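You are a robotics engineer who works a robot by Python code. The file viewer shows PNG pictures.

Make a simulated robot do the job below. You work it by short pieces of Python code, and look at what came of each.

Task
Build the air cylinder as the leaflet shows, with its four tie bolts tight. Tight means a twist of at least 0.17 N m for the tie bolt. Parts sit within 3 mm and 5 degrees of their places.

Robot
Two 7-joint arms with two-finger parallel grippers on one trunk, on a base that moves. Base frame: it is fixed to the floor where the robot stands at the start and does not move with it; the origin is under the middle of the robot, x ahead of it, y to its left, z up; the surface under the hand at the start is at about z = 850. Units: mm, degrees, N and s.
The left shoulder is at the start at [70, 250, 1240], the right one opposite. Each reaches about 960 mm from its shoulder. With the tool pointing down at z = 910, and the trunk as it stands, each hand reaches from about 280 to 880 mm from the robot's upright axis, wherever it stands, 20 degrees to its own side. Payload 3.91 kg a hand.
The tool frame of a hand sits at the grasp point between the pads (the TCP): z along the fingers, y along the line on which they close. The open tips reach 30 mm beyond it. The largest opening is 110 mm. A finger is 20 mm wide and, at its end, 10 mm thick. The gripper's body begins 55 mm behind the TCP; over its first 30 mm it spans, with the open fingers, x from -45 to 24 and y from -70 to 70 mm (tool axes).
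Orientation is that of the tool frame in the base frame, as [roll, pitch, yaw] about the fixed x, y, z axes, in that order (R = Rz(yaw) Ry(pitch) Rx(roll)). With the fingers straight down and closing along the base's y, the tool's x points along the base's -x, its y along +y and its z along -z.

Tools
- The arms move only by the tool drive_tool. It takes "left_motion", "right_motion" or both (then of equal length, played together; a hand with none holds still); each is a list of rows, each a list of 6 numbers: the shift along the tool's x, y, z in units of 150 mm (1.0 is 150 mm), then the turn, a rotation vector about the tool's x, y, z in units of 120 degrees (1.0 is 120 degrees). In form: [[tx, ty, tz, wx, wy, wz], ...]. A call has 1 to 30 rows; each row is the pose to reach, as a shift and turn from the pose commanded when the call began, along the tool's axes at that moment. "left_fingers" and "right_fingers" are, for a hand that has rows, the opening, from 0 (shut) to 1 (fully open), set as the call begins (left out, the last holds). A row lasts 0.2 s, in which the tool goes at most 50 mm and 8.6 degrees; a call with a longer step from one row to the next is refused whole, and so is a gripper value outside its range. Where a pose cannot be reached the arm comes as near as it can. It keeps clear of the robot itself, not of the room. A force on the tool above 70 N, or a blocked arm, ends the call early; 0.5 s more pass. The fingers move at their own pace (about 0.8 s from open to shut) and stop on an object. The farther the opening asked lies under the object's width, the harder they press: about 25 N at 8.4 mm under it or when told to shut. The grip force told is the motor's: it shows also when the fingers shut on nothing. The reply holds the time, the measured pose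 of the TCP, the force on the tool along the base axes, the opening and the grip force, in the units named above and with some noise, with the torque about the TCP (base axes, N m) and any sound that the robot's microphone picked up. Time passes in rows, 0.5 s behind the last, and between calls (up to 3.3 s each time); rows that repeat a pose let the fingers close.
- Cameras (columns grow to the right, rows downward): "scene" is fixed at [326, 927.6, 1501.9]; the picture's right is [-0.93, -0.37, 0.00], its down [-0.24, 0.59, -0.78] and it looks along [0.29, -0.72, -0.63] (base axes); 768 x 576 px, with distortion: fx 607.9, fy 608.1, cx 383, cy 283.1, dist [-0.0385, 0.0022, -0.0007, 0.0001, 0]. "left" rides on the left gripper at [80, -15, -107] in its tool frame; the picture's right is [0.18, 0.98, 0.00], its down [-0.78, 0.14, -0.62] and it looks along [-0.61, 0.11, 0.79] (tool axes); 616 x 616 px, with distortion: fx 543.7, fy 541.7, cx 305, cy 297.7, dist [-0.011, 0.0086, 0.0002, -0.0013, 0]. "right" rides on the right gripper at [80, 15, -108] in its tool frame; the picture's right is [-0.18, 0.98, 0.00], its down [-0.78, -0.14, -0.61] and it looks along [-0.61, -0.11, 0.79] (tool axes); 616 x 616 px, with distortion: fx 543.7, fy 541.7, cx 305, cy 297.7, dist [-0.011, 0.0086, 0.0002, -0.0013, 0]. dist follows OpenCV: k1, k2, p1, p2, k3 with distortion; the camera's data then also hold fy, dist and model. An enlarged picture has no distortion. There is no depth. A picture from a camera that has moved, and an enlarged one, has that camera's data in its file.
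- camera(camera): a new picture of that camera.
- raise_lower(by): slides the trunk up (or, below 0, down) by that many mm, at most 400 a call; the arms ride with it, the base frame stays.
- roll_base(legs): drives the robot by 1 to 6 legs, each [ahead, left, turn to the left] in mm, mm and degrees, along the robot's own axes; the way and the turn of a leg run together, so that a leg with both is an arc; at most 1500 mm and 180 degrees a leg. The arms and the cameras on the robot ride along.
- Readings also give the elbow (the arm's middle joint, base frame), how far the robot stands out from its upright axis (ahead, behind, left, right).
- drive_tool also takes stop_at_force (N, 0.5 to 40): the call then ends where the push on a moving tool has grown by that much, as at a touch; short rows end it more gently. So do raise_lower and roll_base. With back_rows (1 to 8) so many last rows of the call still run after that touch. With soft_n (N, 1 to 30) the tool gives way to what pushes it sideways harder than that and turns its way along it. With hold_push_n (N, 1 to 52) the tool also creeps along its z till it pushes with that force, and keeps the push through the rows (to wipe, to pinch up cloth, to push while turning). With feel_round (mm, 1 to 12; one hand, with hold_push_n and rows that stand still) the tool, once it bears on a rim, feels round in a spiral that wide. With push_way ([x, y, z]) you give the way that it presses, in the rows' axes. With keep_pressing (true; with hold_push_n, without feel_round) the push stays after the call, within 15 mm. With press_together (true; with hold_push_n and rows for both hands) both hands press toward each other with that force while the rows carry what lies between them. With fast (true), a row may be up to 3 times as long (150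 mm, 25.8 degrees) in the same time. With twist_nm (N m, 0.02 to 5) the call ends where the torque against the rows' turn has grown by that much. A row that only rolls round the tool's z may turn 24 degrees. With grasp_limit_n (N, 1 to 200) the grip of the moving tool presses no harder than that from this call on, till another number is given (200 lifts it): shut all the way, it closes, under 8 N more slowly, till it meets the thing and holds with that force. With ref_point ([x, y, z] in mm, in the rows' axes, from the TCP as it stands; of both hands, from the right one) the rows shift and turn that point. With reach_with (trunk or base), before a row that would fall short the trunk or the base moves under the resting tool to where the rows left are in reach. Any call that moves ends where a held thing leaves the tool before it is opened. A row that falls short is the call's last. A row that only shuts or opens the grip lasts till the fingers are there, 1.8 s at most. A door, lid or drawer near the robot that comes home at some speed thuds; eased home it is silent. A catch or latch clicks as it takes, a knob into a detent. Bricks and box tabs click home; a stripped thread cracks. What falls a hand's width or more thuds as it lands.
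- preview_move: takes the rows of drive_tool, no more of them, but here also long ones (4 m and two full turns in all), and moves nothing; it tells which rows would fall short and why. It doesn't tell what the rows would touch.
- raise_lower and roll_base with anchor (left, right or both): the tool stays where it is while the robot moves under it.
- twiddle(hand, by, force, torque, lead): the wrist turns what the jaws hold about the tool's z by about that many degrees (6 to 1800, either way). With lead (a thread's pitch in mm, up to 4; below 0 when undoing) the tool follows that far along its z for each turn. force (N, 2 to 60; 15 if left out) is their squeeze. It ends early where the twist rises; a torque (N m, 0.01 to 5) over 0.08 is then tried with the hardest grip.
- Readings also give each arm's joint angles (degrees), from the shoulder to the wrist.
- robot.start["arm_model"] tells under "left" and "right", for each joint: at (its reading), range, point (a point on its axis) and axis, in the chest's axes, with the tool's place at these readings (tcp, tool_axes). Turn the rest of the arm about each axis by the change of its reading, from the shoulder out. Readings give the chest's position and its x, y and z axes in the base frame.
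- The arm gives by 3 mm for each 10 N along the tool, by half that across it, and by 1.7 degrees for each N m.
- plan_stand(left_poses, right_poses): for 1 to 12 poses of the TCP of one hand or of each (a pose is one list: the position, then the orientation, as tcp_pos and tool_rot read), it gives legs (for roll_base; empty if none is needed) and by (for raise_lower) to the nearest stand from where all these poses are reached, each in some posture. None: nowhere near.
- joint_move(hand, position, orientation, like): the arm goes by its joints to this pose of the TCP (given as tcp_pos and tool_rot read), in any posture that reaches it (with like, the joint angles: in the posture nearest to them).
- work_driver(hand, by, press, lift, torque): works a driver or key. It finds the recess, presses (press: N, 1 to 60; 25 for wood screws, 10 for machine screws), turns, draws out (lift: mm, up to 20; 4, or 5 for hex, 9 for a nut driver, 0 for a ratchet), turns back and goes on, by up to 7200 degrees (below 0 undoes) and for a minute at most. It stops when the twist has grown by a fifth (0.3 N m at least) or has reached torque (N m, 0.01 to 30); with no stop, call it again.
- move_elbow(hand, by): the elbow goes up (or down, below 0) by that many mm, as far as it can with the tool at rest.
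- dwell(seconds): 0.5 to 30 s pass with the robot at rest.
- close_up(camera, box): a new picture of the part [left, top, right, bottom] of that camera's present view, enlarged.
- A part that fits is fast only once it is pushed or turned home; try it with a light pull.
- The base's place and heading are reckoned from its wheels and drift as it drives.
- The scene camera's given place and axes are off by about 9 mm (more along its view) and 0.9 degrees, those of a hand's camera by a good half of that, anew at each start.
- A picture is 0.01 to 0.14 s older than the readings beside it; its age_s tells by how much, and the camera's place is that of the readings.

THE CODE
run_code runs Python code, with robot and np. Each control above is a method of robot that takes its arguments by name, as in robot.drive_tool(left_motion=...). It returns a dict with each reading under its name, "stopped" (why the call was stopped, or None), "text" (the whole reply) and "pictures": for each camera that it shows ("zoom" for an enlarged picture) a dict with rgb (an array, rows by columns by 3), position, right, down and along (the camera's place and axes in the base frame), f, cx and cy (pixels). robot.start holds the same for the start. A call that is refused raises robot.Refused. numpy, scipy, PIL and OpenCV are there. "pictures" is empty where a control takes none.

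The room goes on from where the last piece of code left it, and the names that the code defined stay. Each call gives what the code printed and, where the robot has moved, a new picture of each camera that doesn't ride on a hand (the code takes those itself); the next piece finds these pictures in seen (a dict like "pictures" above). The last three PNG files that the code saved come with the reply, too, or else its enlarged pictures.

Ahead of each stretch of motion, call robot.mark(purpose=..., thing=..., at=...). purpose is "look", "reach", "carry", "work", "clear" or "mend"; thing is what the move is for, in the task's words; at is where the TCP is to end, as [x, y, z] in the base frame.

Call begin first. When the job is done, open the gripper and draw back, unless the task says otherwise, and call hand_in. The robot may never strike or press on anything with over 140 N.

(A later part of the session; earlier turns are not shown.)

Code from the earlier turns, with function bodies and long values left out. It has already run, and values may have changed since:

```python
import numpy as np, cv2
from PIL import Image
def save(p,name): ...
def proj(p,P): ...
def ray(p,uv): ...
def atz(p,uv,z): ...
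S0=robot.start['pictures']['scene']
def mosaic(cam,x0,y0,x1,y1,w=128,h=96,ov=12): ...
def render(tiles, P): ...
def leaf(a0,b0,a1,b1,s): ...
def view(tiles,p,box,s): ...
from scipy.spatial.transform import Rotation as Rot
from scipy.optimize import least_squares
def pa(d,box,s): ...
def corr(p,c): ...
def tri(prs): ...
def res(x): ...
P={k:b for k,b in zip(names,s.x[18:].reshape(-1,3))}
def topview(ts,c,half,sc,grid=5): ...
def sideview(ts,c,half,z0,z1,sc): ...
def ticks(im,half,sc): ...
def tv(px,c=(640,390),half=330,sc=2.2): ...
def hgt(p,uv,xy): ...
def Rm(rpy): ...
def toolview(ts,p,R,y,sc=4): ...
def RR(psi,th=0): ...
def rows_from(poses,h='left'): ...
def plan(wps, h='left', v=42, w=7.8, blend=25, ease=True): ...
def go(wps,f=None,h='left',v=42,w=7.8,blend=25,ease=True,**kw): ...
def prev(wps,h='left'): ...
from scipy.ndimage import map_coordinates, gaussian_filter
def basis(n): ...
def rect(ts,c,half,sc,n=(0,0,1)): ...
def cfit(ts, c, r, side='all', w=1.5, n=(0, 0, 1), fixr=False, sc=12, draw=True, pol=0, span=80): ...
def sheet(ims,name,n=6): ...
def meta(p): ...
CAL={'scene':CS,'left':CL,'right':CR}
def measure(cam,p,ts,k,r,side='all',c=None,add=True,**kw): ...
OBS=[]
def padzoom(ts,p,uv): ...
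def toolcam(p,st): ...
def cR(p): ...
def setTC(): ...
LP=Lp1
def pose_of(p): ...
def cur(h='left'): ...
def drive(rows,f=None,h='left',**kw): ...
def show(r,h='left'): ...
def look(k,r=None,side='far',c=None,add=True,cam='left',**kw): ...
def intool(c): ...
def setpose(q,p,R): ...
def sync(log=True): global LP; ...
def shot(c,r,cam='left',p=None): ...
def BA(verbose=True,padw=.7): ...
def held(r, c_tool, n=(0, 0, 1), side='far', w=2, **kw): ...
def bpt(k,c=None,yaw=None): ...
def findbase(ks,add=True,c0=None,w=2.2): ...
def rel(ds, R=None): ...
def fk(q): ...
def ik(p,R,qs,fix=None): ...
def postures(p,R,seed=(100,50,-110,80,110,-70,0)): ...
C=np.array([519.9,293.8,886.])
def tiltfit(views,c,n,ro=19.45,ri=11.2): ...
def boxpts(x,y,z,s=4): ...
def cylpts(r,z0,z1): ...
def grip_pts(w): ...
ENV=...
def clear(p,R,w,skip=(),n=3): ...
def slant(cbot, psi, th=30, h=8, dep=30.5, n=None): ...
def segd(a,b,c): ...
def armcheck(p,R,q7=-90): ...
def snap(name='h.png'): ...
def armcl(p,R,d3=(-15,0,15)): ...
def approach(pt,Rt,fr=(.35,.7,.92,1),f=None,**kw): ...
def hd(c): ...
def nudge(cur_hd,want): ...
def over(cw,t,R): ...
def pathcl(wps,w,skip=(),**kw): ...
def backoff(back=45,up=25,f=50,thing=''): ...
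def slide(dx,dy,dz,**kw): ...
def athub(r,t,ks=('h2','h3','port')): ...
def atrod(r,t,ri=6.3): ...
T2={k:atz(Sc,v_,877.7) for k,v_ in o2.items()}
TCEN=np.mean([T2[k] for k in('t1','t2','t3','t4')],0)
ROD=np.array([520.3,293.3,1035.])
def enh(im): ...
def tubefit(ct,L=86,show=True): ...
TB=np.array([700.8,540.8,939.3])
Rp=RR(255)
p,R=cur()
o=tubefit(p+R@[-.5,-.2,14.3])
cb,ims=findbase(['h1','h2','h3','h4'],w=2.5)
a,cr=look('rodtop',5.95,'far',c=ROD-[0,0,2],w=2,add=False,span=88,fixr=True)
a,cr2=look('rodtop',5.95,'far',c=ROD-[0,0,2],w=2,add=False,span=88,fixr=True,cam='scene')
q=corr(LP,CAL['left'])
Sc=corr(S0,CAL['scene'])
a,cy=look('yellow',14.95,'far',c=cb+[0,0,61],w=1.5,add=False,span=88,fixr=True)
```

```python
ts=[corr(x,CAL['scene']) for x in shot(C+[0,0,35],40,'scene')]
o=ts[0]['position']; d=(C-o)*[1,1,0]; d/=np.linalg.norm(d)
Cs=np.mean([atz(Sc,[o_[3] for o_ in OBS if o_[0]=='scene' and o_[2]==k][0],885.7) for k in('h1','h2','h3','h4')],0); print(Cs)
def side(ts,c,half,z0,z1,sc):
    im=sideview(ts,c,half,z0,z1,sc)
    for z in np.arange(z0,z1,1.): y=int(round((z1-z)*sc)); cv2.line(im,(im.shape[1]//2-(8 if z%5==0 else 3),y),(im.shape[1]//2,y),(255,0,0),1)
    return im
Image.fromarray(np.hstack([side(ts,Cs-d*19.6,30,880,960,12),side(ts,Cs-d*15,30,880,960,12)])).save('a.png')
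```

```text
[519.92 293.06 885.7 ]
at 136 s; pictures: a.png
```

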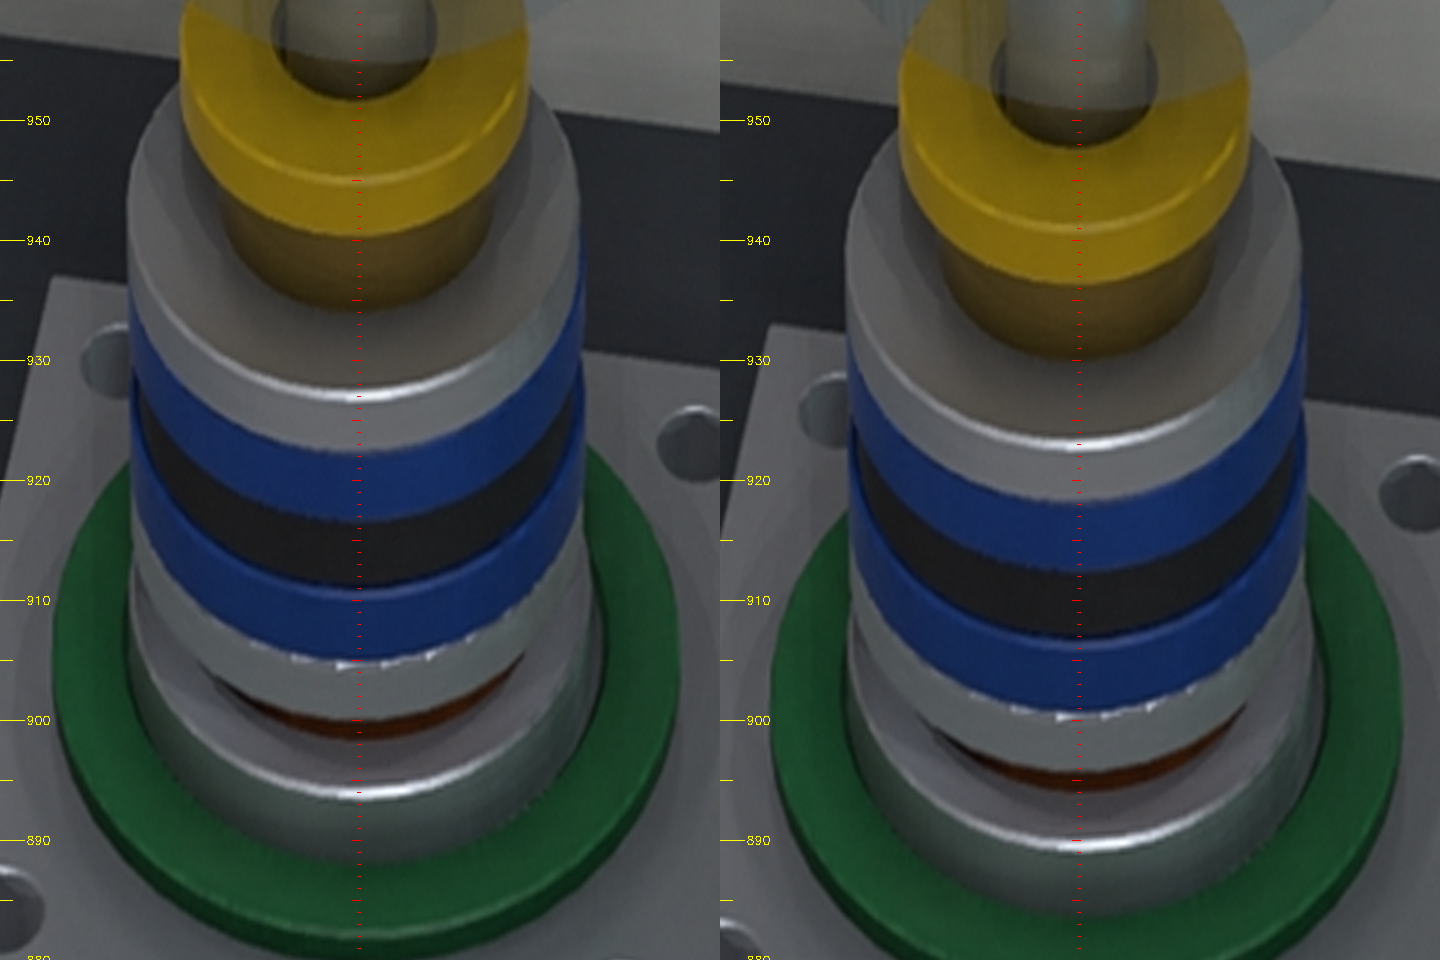

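```python
dx,dy=1.3,.6
drive(rel([[dx,dy,-z] for z in (5,14,22,27,32,42,52,58,62,65,67.5)]),stop_at_force=7)
p,R=cur(); snap(); save(shot(C+[0,0,45],60,'scene')[0],'c.png'); print('tube bottom',p[2]-100.3)
```

```text
t 139.0 stop None | pos [520.5, 293.5, 988.5] F [-3.7, 0.4, 1.2] T [0.0, 0.33, 0.01] open 46.9 grip 25.1 q [88.7, 58.6, -98.6, 113.6, 85.8, -81.6, 130.6]
   pose [521.08 293.8  988.89] [ 179.43   -0.33 -104.74] cam-reading [1.16 0.6  0.78]
tube bottom 888.5876660434685
at 139 s; pictures: scene, h.png, c.png
```

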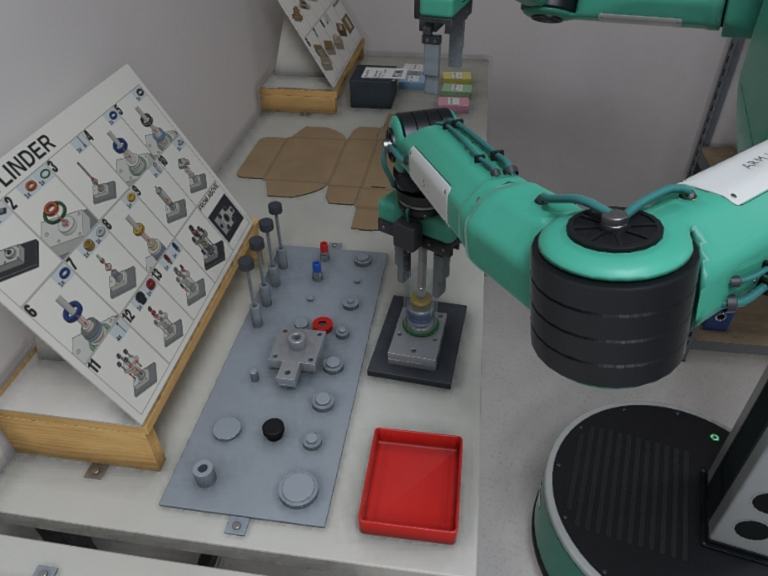

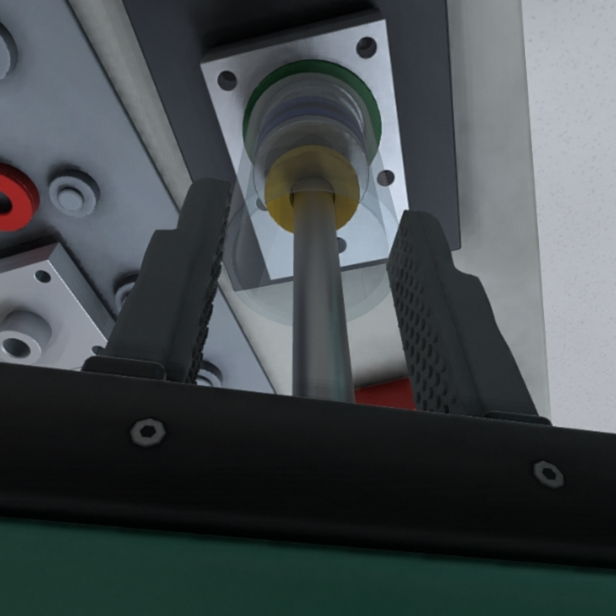

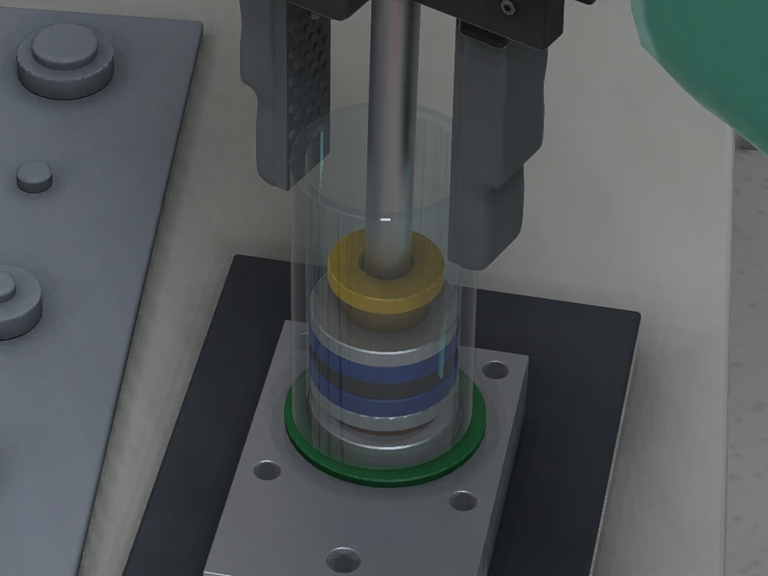

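```python
p,R=cur()
robot.mark(purpose='clear',thing='clear tube',at=list(p+[0,0,85]))
drive(rel([[-.7,0,-.3],[-.7,0,12],[-.7,0,50],[0,0,85]],RR(255)),f=76)
snap(); ts=[corr(x,CAL['scene']) for x in shot(C+[0,0,55],60,'scene')]
Image.fromarray(np.hstack([side(ts,Cs-d*24,32,870,1000,7)])).save('a.png')
ENV['stack']=(C[:2],24.5,975)
TYAW=np.degrees(np.arctan2(*(T2['t1']-T2['t2']+T2['t3']-T2['t4'])[[1,0]])); print(TYAW)
for zt in(866,868,870):
    print(zt,clear(np.r_[TCEN[:2],zt+30],RR(TYAW+270),76,skip=('top','tab','tboss')))
```

```text
t 140.8 stop None | pos [522.1, 291.3, 1070.1] F [-0.5, -0.2, 0.1] T [-0.05, -0.01, -0.01] open 75.8 grip 0.1 q [94.3, 59.5, -93.5, 115.3, 91.3, -89.0, 130.5]
   pose [ 521.55  291.9  1070.08] [-179.47    0.34 -105.27] cam-reading [-1.1   1.2  -0.04]
12.606098891670642
866 [(0.0, 'black'), (24.8, 'b4'), (31.0, 'peg2')]
868 [(2.0, 'black'), (24.8, 'b4'), (31.1, 'peg2')]
870 [(4.0, 'black'), (24.8, 'b4'), (31.3, 'peg2')]
at 141 s; pictures: scene, h.png, a.png
```

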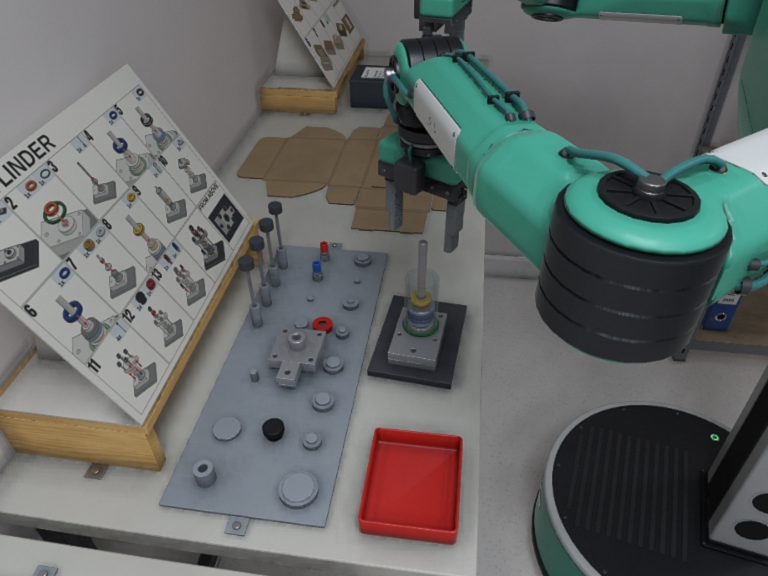

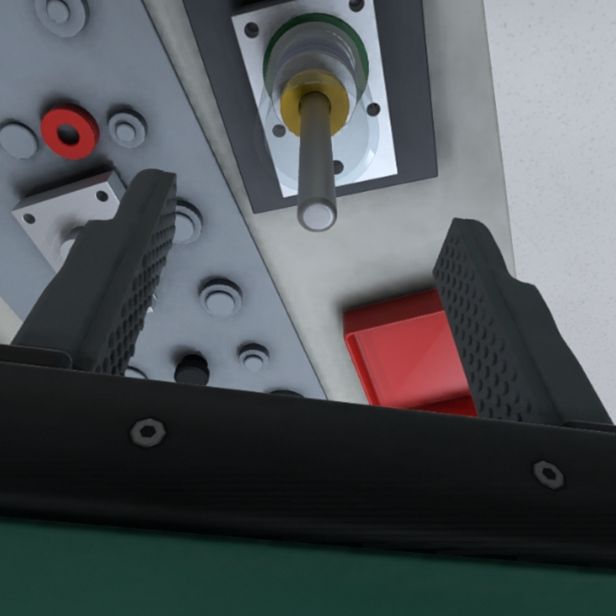

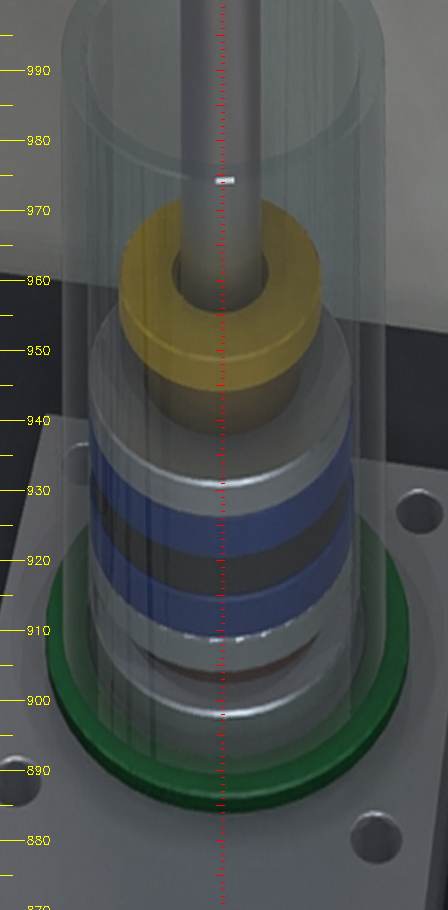

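```python
p,R=cur(); Rt=RR(TYAW+270)
wps=[(p+[8,12,16],RR(258)),([600,345,1075],RR(270)),(np.r_[TCEN[:2],975],Rt),(np.r_[TCEN[:2],930],Rt)]
TM=dict(t1=(26,-26),t2=(-26,-26),t3=(26,26),t4=(-26,26),tport=(0,54))
def findtop(ks,c,yaw,w=2.2,zs=1.):
    ims=[];uv=[];q=corr(LP,CAL['left']); tp=lambda k,c,y:c+Rm([0,0,y])@np.r_[TM[k],0]
    for k in ks:
        im,cc=look(k,4.5 if k=='tport' else 3.8,'all',c=tp(k,c,yaw),w=w,add=False); ims.append(im); uv.append(proj(q,cc))
    f=lambda x:np.r_[(proj(q,np.array([tp(k,x[:3],x[3]) for k in ks]))-np.array(uv)).ravel()/.15,(x[2]-c[2])/zs]
    s=least_squares(f,np.r_[c,yaw]); print('cover seen at',s.x,'res',s.fun*.15,'in tool',intool(s.x[:3])); return s.x[:3],s.x[3],ims
if pathcl(wps,78)>3:
    robot.mark(purpose='reach',thing='top cover',at=list(np.r_[TCEN[:2],898.5]))
    go(wps,f=78); snap(); ct,yt,ims=findtop(['t1','t2'],TCEN,TYAW); sheet(ims,'a.png')
```

```text
room [(20.7, 'rod', 4), (20.9, 'rod', 3)] of 25
t 142.8 stop None | pos [674.5, 389.9, 932.1] F [1.1, -0.2, 0.1] T [-0.01, 0.01, 0.0] open 77.8 grip 0.0 q [81.8, 49.3, -96.3, 76.9, 87.6, -76.3, 130.8]
   pose [674.25 390.33 932.45] [-179.98   -0.29  -77.37] cam-reading [-0.51  0.86  0.7 ]
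left t1 [705.96 369.29 877.7 ] r 3.96 inl 1.00
left t2 [655.11 357.83 877.7 ] r 4.01 inl 1.00
cover seen at [674.88 388.82 878.07  12.7 ] res [ 0.01  0.   -0.01 -0.    0.06] in tool [ 1.34 -0.27 54.39]
at 143 s; pictures: scene, h.png, a.png
```

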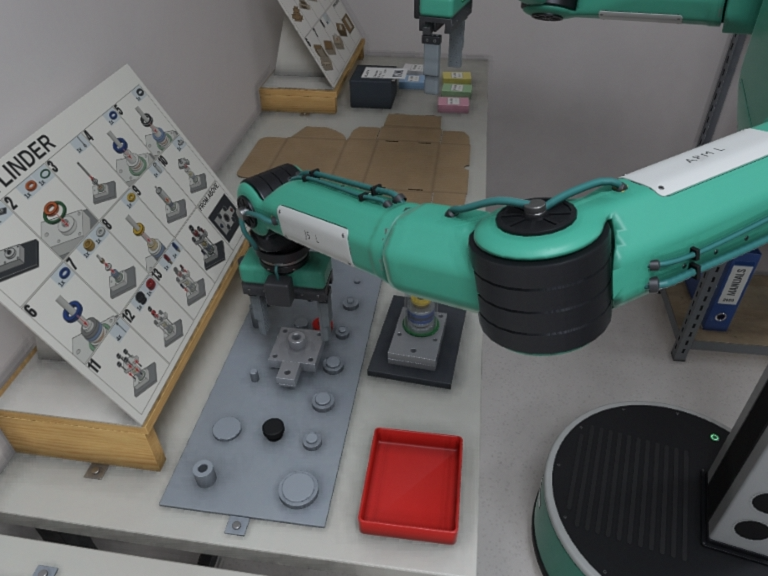

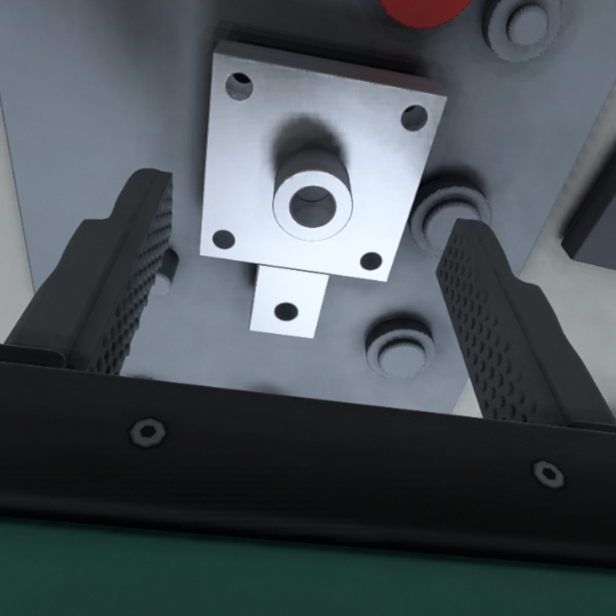

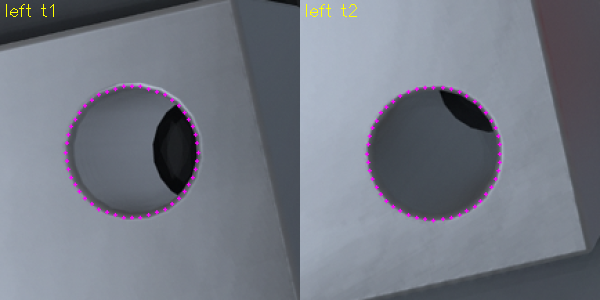

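```python
ct,yt,ims=findtop(['t1','t2','t3','t4','tport'],ct,yt,w=1.2)
Rt=RR(yt+270); pt=ct-Rt@[3,0,20]
approach(pt,Rt,stop_at_force=4)
ct,yt,ims=findtop(['t1','t2','t3','t4','tport'],ct,yt,w=2); snap()
```

```text
left t1 [705.97 369.17 878.07] r 3.95 inl 0.99
left t2 [655.23 357.75 878.07] r 3.99 inl 1.00
left t3 [694.57 419.81 878.07] r 3.98 inl 1.00
left t4 [643.88 408.41 878.07] r 4.00 inl 1.00
left tport [663.09 441.39 878.07] r 4.69 inl 1.00
cover seen at [674.88 388.86 877.9   12.67] res [ 0.09 -0.07 -0.11 -0.04  0.02  0.05 -0.01  0.04  0.01  0.06 -0.03] in tool [ 1.3  -0.27 54.56]
t 144.8 stop None | pos [674.4, 391.5, 898.2] F [0.1, 0.1, -0.3] T [0.0, 0.04, -0.01] open 77.8 grip 0.1 q [78.7, 48.2, -96.5, 74.8, 86.2, -73.7, 130.3]
   pose [674.01 391.3  898.32] [179.9    0.18 -77.39] cam-reading [-0.78 -0.4   0.24]
left t1 [706.63 369.19 877.9 ] r 3.74 inl 0.74
left t2 [655.43 357.96 877.9 ] r 4.04 inl 1.00
left t3 [695.02 420.33 877.9 ] r 3.99 inl 1.00
left t4 [644.03 408.92 877.9 ] r 4.02 inl 1.00
left tport [663.34 442.09 877.9 ] r 4.68 inl 1.00
cover seen at [675.49 388.65 878.7   12.63] res [ 0.26  0.49  0.12 -0.48 -0.28 -0.03  0.02 -0.03 -0.22  0.02  0.12] in tool [ 2.98 -0.9  19.61]
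at 145 s; pictures: scene, h.png
```

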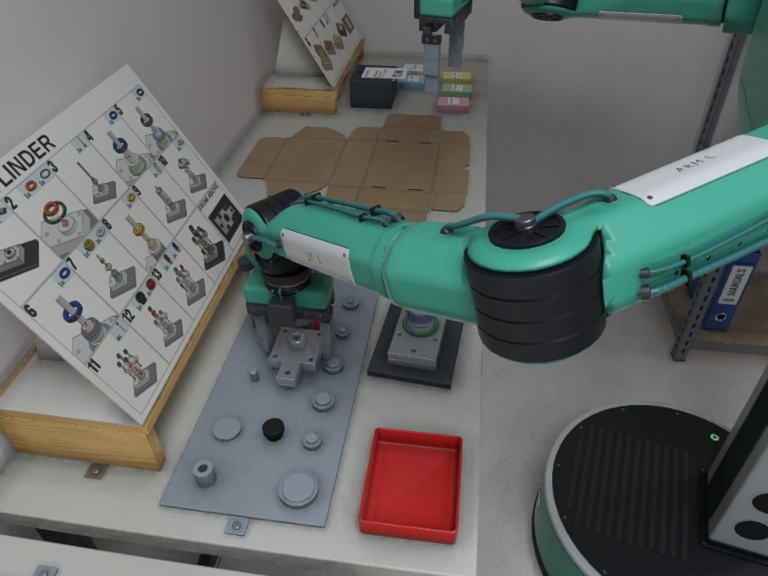

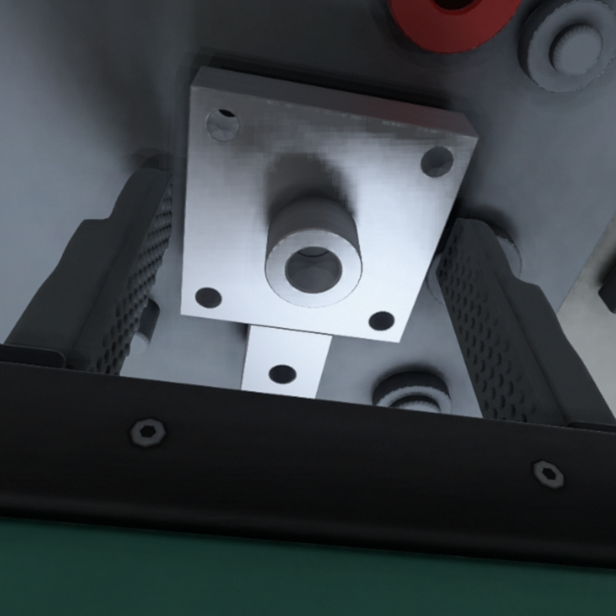

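```python
p,R=cur(); drive(rel([-.5*R[:,1]]*3),f=0,grasp_limit_n=200)
ct,yt,ims=findtop(['t2','t3','t4','tport'],ct,yt,w=2); tt=intool(ct)
p,R=cur(); C=np.array([520.2,293.3,885.7]); BYAW=8.04
Rp=RR(90+BYAW); pt=over([520.5,293.0,1035.5+10+24.3],tt,Rp)
wps=[(p+[0,0,35],R),([655,378,1010],RR(235)),([620,355,1092],RR(175)),([560,316,1112],RR(120)),(pt+[0,0,12],RR(100)),(pt,Rp)]
print(len(plan(wps)),pt); prev(wps)
```

```text
t 146.6 stop None | pos [674.4, 391.6, 897.2] F [-0.1, 0.5, -1.7] T [-0.03, 0.0, 0.01] open 67.7 grip 24.7 q [78.6, 48.1, -96.3, 74.4, 86.5, -73.9, 129.9]
   pose [674.73 392.1  896.66] [179.64   0.06 -77.39] cam-reading [ 0.65  1.   -1.07]
left t2 [656.08 358.34 878.7 ] r 3.98 inl 0.94
left t3 [695.13 419.6  878.7 ] r 3.92 inl 1.00
left t4 [644.88 408.51 878.7 ] r 3.95 inl 1.00
left tport [663.97 441.04 878.7 ] r 4.60 inl 1.00
cover seen at [675.19 389.8  877.24  12.53] res [ 0.07 -0.05  0.11  0.14 -0.09 -0.11 -0.11  0.03 -0.22] in tool [ 2.37 -0.07 19.42]
26 [ 520.91  290.66 1089.22]
left hand would fall short: row 5, 6 (row 5: joint 3, 7 at its end (1 is at the shoulder); short by 22.0 mm and 151.0 degrees; another posture of the arm reaches the last pose; with reach_with the robot looks for a place from which the rows are in reach)
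at 147 s; pictures: scene, 539_zoom.png, 540_zoom.png, 541_zoom.png
```

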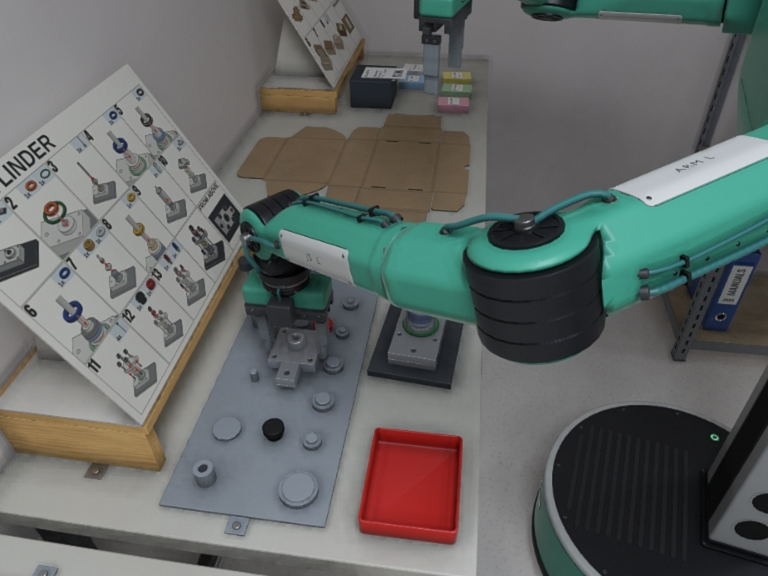

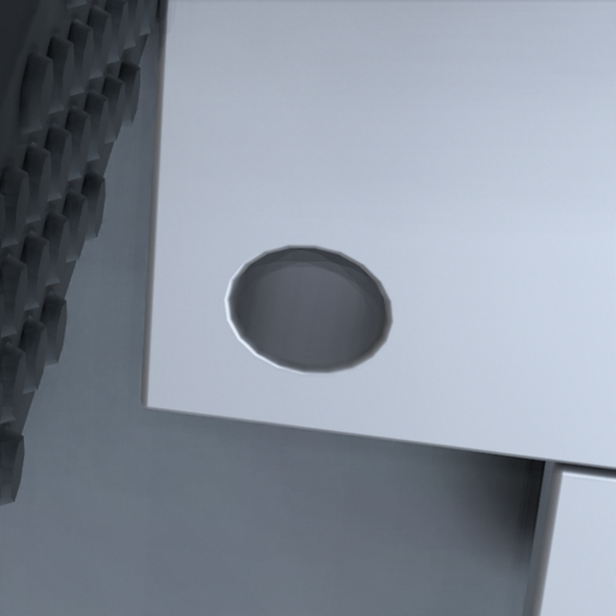

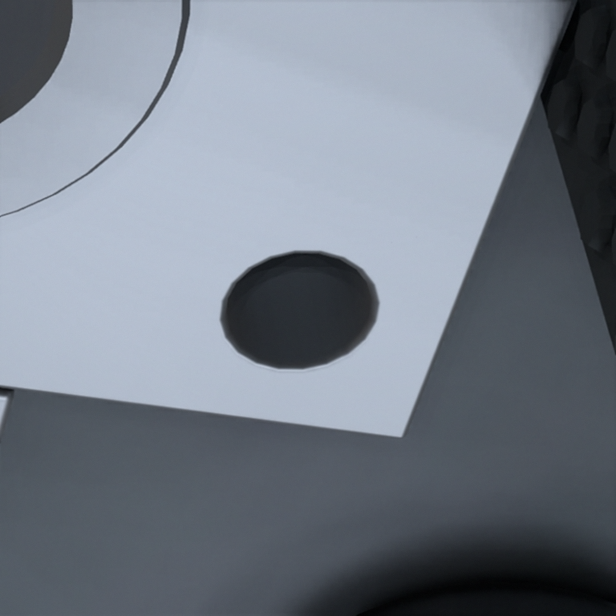

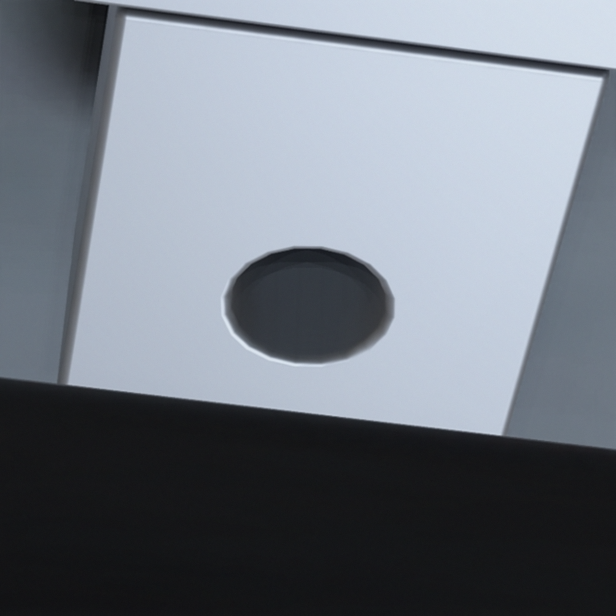

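```python
def rows_from(poses,h='left'):
    p,R=cur(h); out=[]; last=np.zeros(3)
    for q,Q in poses:
        w=np.degrees(Rot.from_matrix(R.T@Q).as_rotvec()); n=np.linalg.norm(w)
        if n>90:
            w2=w*(n-360)/n
            if np.linalg.norm(w2-last)<np.linalg.norm(w-last): w=w2
        last=w; out.append(list(map(float,np.r_[R.T@(q-p)/150,w/120])))
    return out
rows=rows_from(plan(wps,blend=15)); print(np.array(rows[-3:])); print(robot.preview_move(left_motion=rows)['text'])
```

```text
[[ 0.39  1.03 -1.39  0.   -0.    1.45]
 [ 0.43  1.14 -1.35  0.   -0.    1.51]
 [ 0.43  1.16 -1.28  0.   -0.    1.54]]
every row is in reach
at 147 s; pictures: scene
```

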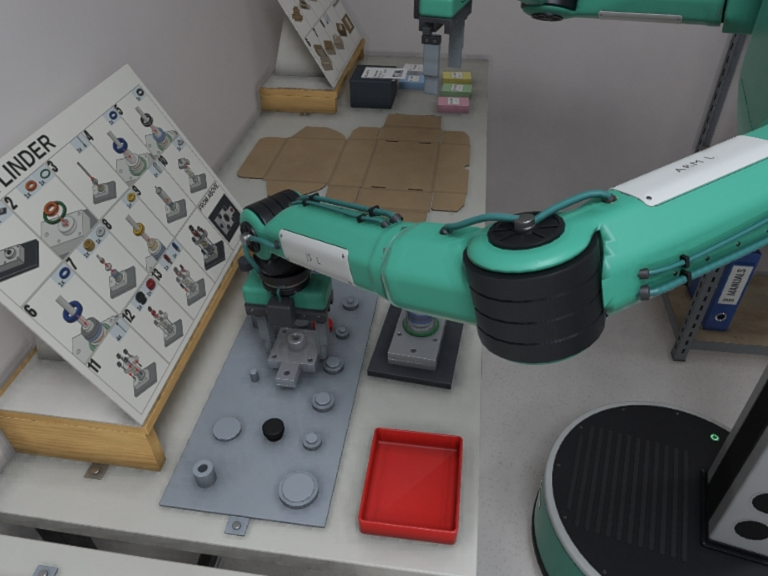

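```python
robot.mark(purpose='carry',thing='top cover',at=[520.7,290.8,1010])
drive(rows); snap(); p,R=cur()
ct,yt,ims=findtop(['t1','t2','t3','t4','tport'],p+R@tt,BYAW+180,w=2)
save(shot(C+[0,0,150],70,'scene')[0],'c.png'); sheet(ims,'a.png')
```

```text
t 152.3 stop None | pos [519.8, 289.1, 1089.6] F [0.5, -0.1, -2.9] T [0.02, 0.0, 0.0] open 67.7 grip 24.9 q [92.6, 59.2, -89.4, 115.6, 91.8, -91.7, -25.3]
   pose [ 519.64  288.69 1090.07] [179.62   0.07  98.25] cam-reading [-0.32 -0.83  0.94]
left t1 [ 489.7   312.99 1070.65] r 3.91 inl 0.78
left t2 [ 541.4   320.65 1070.65] r 3.87 inl 0.88
left t3 [ 497.2   261.57 1070.65] r 3.87 inl 0.80
left t4 [ 548.77  269.02 1070.65] r 3.76 inl 0.94
left tport [ 526.92  237.82 1070.65] r 4.30 inl 0.83
cover seen at [ 519.22  291.19 1070.83  188.26] res [ 0.31 -0.42 -0.53  0.05  0.1   0.02  0.06 -0.09  0.09  0.6   0.03] in tool [ 2.56 -0.19 19.23]
at 152 s; pictures: scene, h.png, c.png, a.png
```

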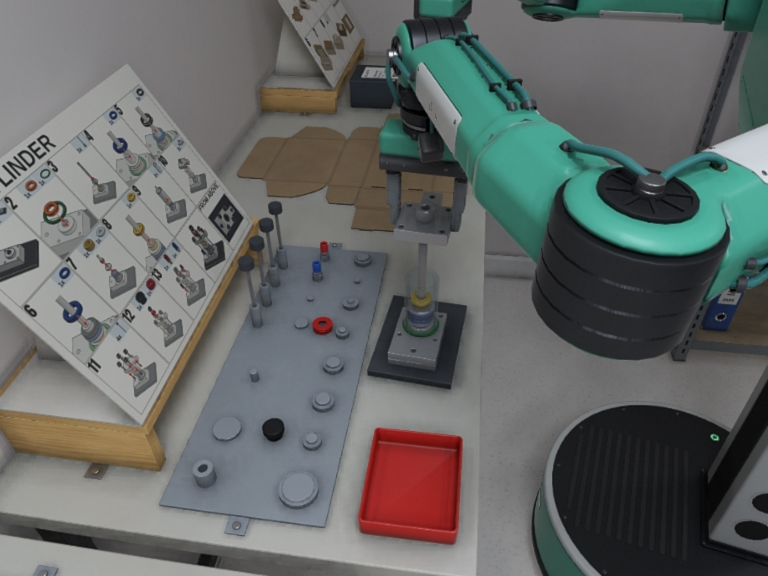

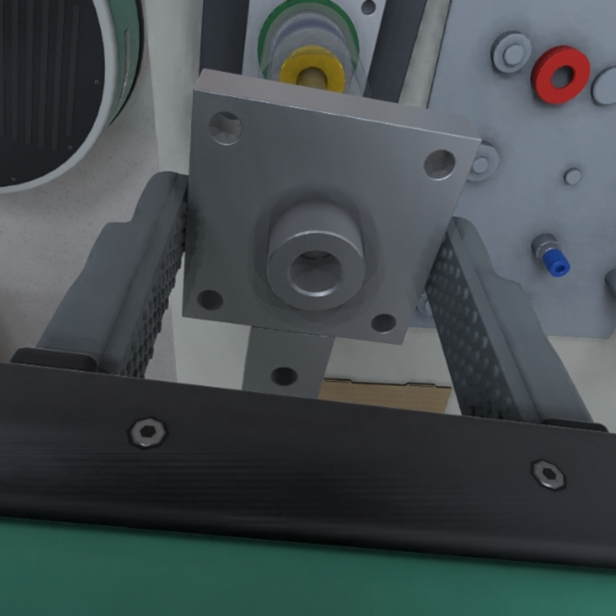

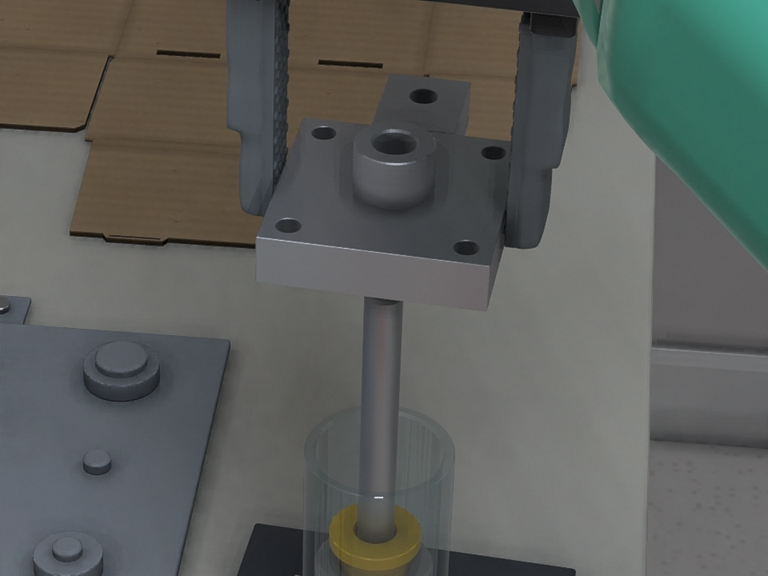

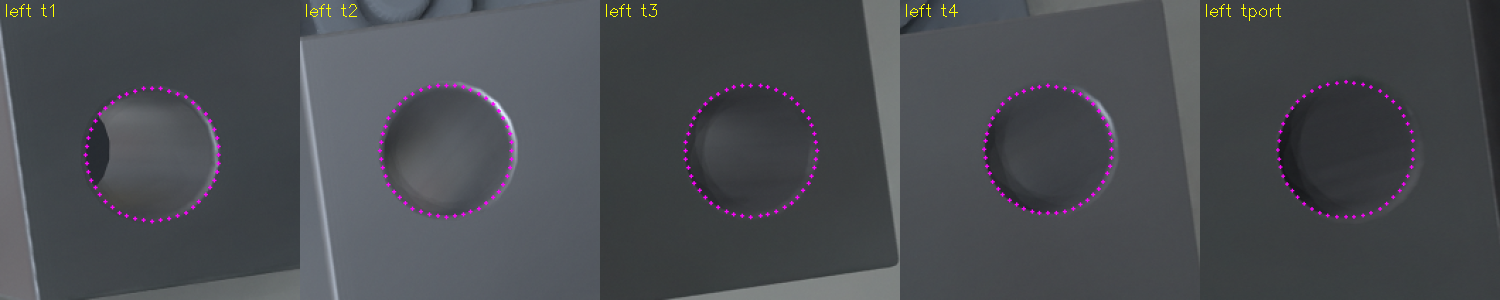

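```python
Sc=corr(S0,CAL['scene']); q=corr(LP,CAL['left']); ims=[]; tp=lambda k,c,y:c+Rm([0,0,y])@np.r_[TM[k],0]
pts=[];tr_=[]
for k in('t1','t2','t3','t4'):
    a,cc=look(k,3.8,'all',c=tp(k,ct,yt),w=2,add=False,cam='scene'); ims.append(a); pts.append(cc); tr_.append(tri([(Sc,proj(Sc,cc)),(q,proj(q,tp(k,ct,yt)))]))
print('scene at z',np.mean(pts,0),'tri',np.array(tr_),np.mean(tr_,0))
a,cc=look('h3',3.75,'all',c=bpt('h3'),w=2.5,add=False); ims.append(a); print('h3 off',cc-bpt('h3'))
a,cc=look('yellow',14.6,'near',c=np.r_[C[:2],941.2],w=2,add=False,span=70,fixr=True); ims.append(a)
# rod's sides in the scene picture, high up
ts=[corr(x,CAL['scene']) for x in shot(np.r_[C[:2],1010],25,'scene')]; im=sideview(ts,Cs,10,985,1020,30); g=gaussian_filter(im.astype(float).mean(2),1.5)
for z in(1015,1000):
    row=g[int((1020-z)*30)-15:int((1020-z)*30)+15].mean(0); gr=np.abs(np.gradient(row)); l=70+gr[70:170].argmax(); r_=430+gr[430:540].argmax(); print(z,'rod sides',l/30-10,r_/30-10,'mid',(l+r_)/60-10)
print('u dir',np.array([d[1],-d[0]])); sheet(ims,'a.png')
```

```text
scene t1 [ 490.36  312.85 1070.83] r 3.64 inl 0.92
scene t2 [ 541.97  320.02 1070.83] r 3.67 inl 0.97
scene t3 [ 497.73  261.28 1070.83] r 3.77 inl 0.87
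scene t4 [ 549.18  268.66 1070.83] r 3.66 inl 0.97
scene at z [ 519.81  290.7  1070.83] tri [[ 489.96  313.5  1071.38]
 [ 541.37  320.81 1071.31]
 [ 497.29  262.53 1071.71]
 [ 548.68  269.54 1071.34]] [ 519.32  291.6  1071.44]
left h3 [541.89 323.   885.7 ] r 3.63 inl 0.81
h3 off [-0.42  0.31  0.  ]
left yellow [519.59 295.02 941.2 ] r 14.60 inl 0.97
1015 rod sides -6.566666666666666 5.333333333333334 mid -0.6166666666666671
1000 rod sides -6.533333333333333 5.333333333333334 mid -0.5999999999999996
u dir [-0.95 -0.3 ]
at 152 s; pictures: a.png
```

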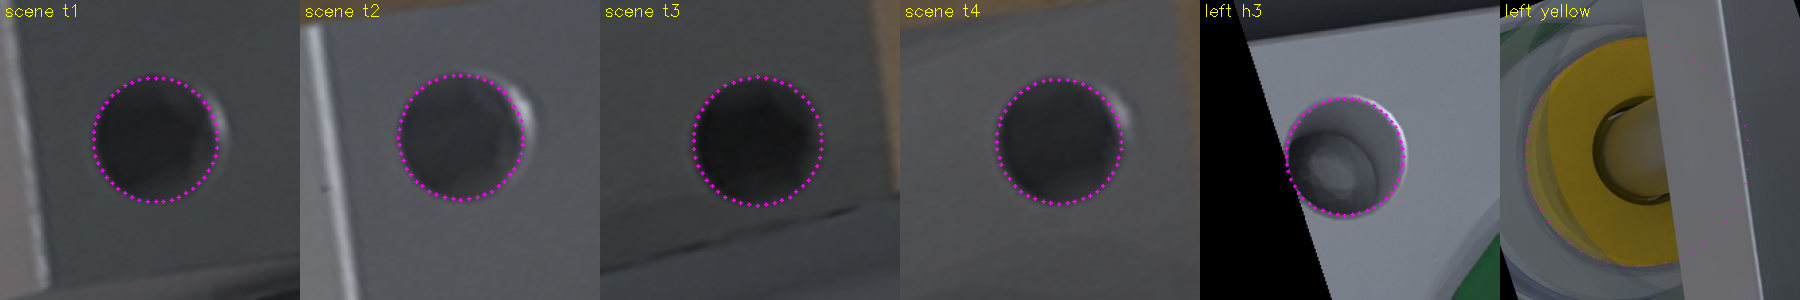

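```python
dx,dy=1.0,1.9
drive(rel([[dx,dy,-z] for z in (2,6,10,14,20,35,55,67,72,76,79,81.5)],RR(90+BYAW)),stop_at_force=8)
snap(); p,R=cur(); print('plate top',(p+R@tt)); save(shot(C+[0,0,90],70,'scene')[0],'c.png')
```

```text
t 156.4 stop None | pos [520.7, 290.4, 1008.7] F [-0.3, 0.5, -0.8] T [0.0, -0.04, -0.04] open 67.7 grip 24.9 q [84.7, 58.8, -92.3, 114.4, 84.4, -85.1, -25.8]
   pose [ 520.11  290.02 1009.31] [-179.87   -0.22   98.2 ] cam-reading [-1.19 -0.75  1.21]
plate top [519.64 292.43 989.89]
at 156 s; pictures: scene, h.png, c.png
```

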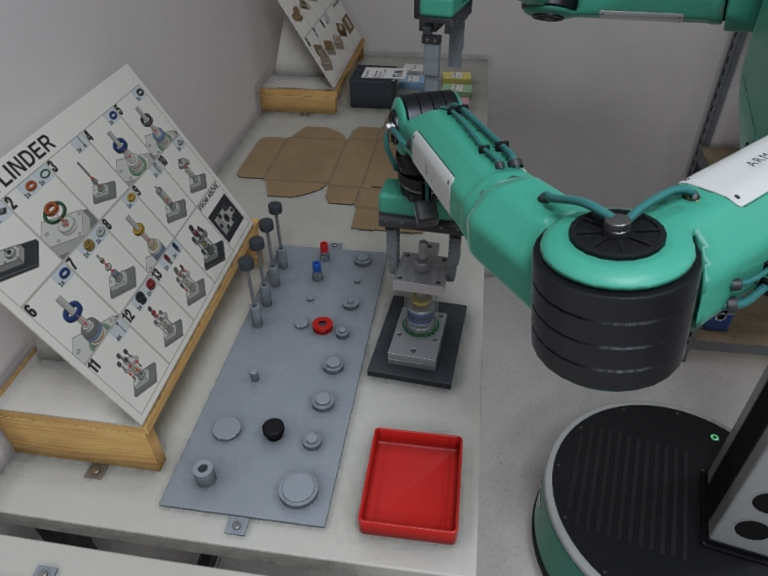

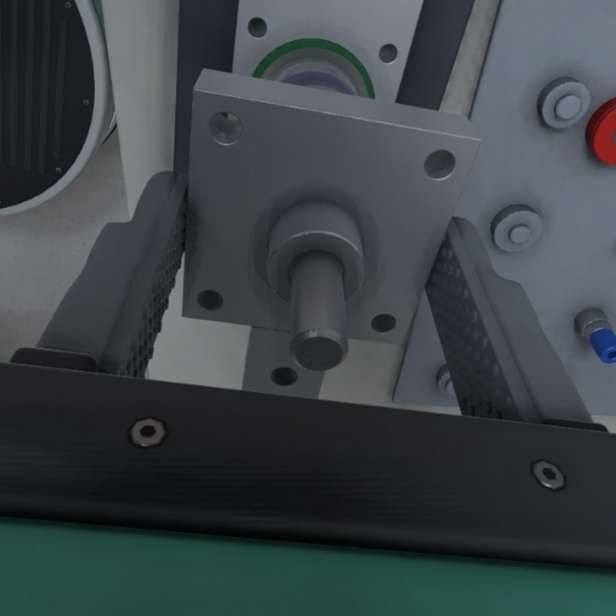

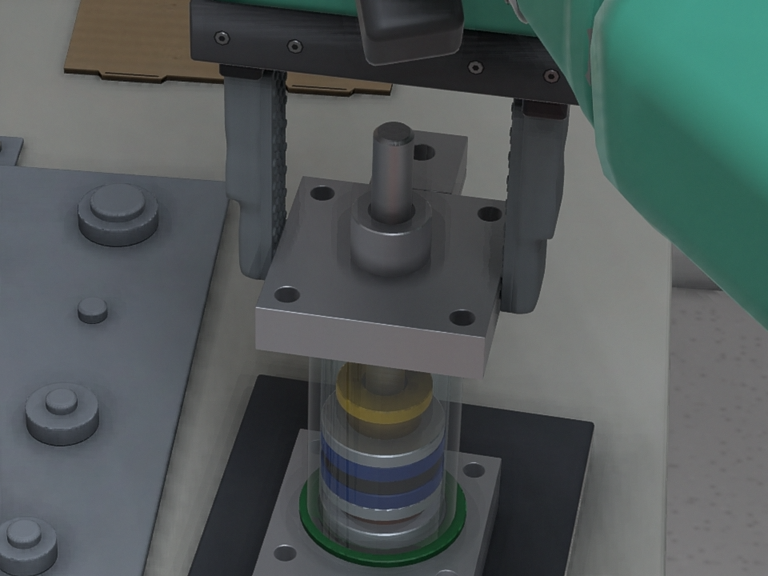

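```python
ims=[]; hs=[]
for k in('h3','h4'):
    a,cc=look(k,3.75,'all',c=bpt(k),w=2.5,add=False); ims.append(a); hs.append(cc)
print('base yaw',np.degrees(np.arctan2(*(hs[0]-hs[1])[[1,0]])),np.linalg.norm(hs[0]-hs[1]))
cb,_=findbase(['h3','h4'],add=False)
ct,yt,i2=findtop(['t1','t2','t3','t4'],p+R@tt,BYAW+180,w=1.5); print(ct-cb); sheet(ims+i2,'a.png')
```

```text
left h3 [541.63 322.56 885.7 ] r 3.62 inl 0.89
left h4 [490.13 315.31 885.7 ] r 3.61 inl 0.81
base yaw 8.02077606783065 52.00902248991365
left h3 [541.63 322.56 885.7 ] r 3.61 inl 0.88
left h4 [490.13 315.31 885.7 ] r 3.61 inl 0.81
base seen at [519.51 293.2  885.74   8.02] res [ 0.   -0.01 -0.    0.01  0.01 -0.02]
left t1 [489.99 314.27 989.89] r 3.91 inl 0.77
left t2 [541.67 322.08 989.89] r 3.87 inl 0.96
left t3 [497.53 262.99 989.89] r 3.80 inl 0.80
left t4 [548.9  270.67 989.89] r 3.75 inl 0.97
cover seen at [519.53 292.53 990.   188.37] res [ 0.26 -0.61 -0.73  0.08  0.18  0.18  0.38  0.5   0.02] in tool [ 2.49 -0.17 19.32]
[  0.02  -0.66 104.26]
at 156 s; pictures: a.png
```

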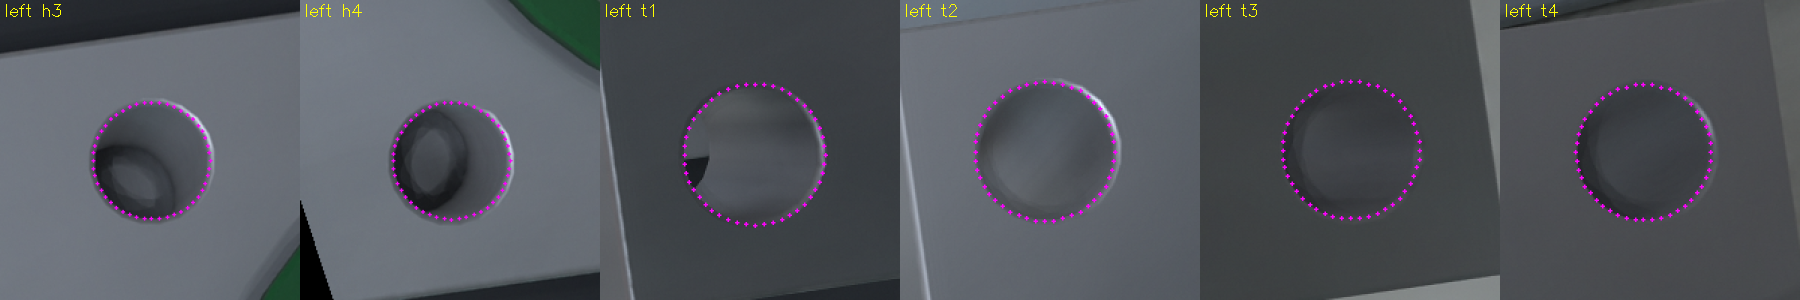

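```python
p,R=cur()
robot.mark(purpose='clear',thing='top cover',at=list(p+[0,0,75]))
drive(rel([[0,0,-.7],[0,0,10],[0,0,42],[0,0,75]]),f=80)
for k in('top','tab','tboss'): ENV.pop(k)
ENV['cover']=(C[:2],47,990); ENV['lug']=(bpt('port')[:2]*-1+2*C[:2],17,990); ENV['cboss']=(C[:2],12,1006)
Sc=corr(S0,CAL['scene']); pts={}
for k in('t1','t2','t3','t4','tport'):
    a,pts[k]=look(k,4.5 if k=='tport' else 3.8,'all',c=tp(k,np.r_[C[:2],990],BYAW+180),w=2,add=False,cam='scene')
print('cover (scene)',np.mean([pts[k] for k in('t1','t2','t3','t4')],0),np.degrees(np.arctan2(*(pts['t2']-pts['t1']+pts['t4']-pts['t3'])[[1,0]])))
p,R=cur(); b=P['b4']
wps=[(p+[25,5,8],RR(110)),([690,335,1070],RR(160)),(b+[0,0,50],RR(186))]
if pathcl(wps,60)>3:
    robot.mark(purpose='reach',thing='tie bolt 1',at=list(b+[0,0,18]))
    go(wps,f=36); snap(); save(shot(b-[0,0,45],55)[0],'b.png')
```

```text
t 158.0 stop None | pos [520.8, 289.3, 1083.6] F [-0.1, 0.1, 0.8] T [0.01, 0.03, 0.02] open 79.9 grip 0.1 q [89.6, 59.0, -87.8, 115.1, 90.5, -92.0, -25.7]
   pose [ 521.18  289.43 1083.92] [-179.75   -0.21   98.22] cam-reading [0.75 0.26 0.63]
scene t1 [490.76 314.58 990.  ] r 3.69 inl 0.93
scene t2 [542.28 322.02 990.  ] r 3.71 inl 1.00
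scene t3 [498.16 263.16 990.  ] r 3.70 inl 1.00
scene t4 [549.6  270.64 990.  ] r 3.70 inl 0.96
scene tport [527.73 239.34 990.  ] r 4.26 inl 0.72
cover (scene) [520.2 292.6 990. ] 8.243094867718863
room [(20.1, 'b3', 23), (20.8, 'rod', 4)] of 24
t 161.1 stop None | pos [766.1, 349.8, 1029.6] F [-0.1, 0.7, 0.5] T [-0.04, -0.02, 0.01] open 35.8 grip 0.0 q [84.3, 35.0, -84.7, 56.2, 84.9, -88.5, 26.9]
   pose [ 765.81  349.8  1030.49] [-179.75    0.19 -174.14] cam-reading [-0.58 -0.    1.78]
at 161 s; pictures: scene, h.png, b.png
```

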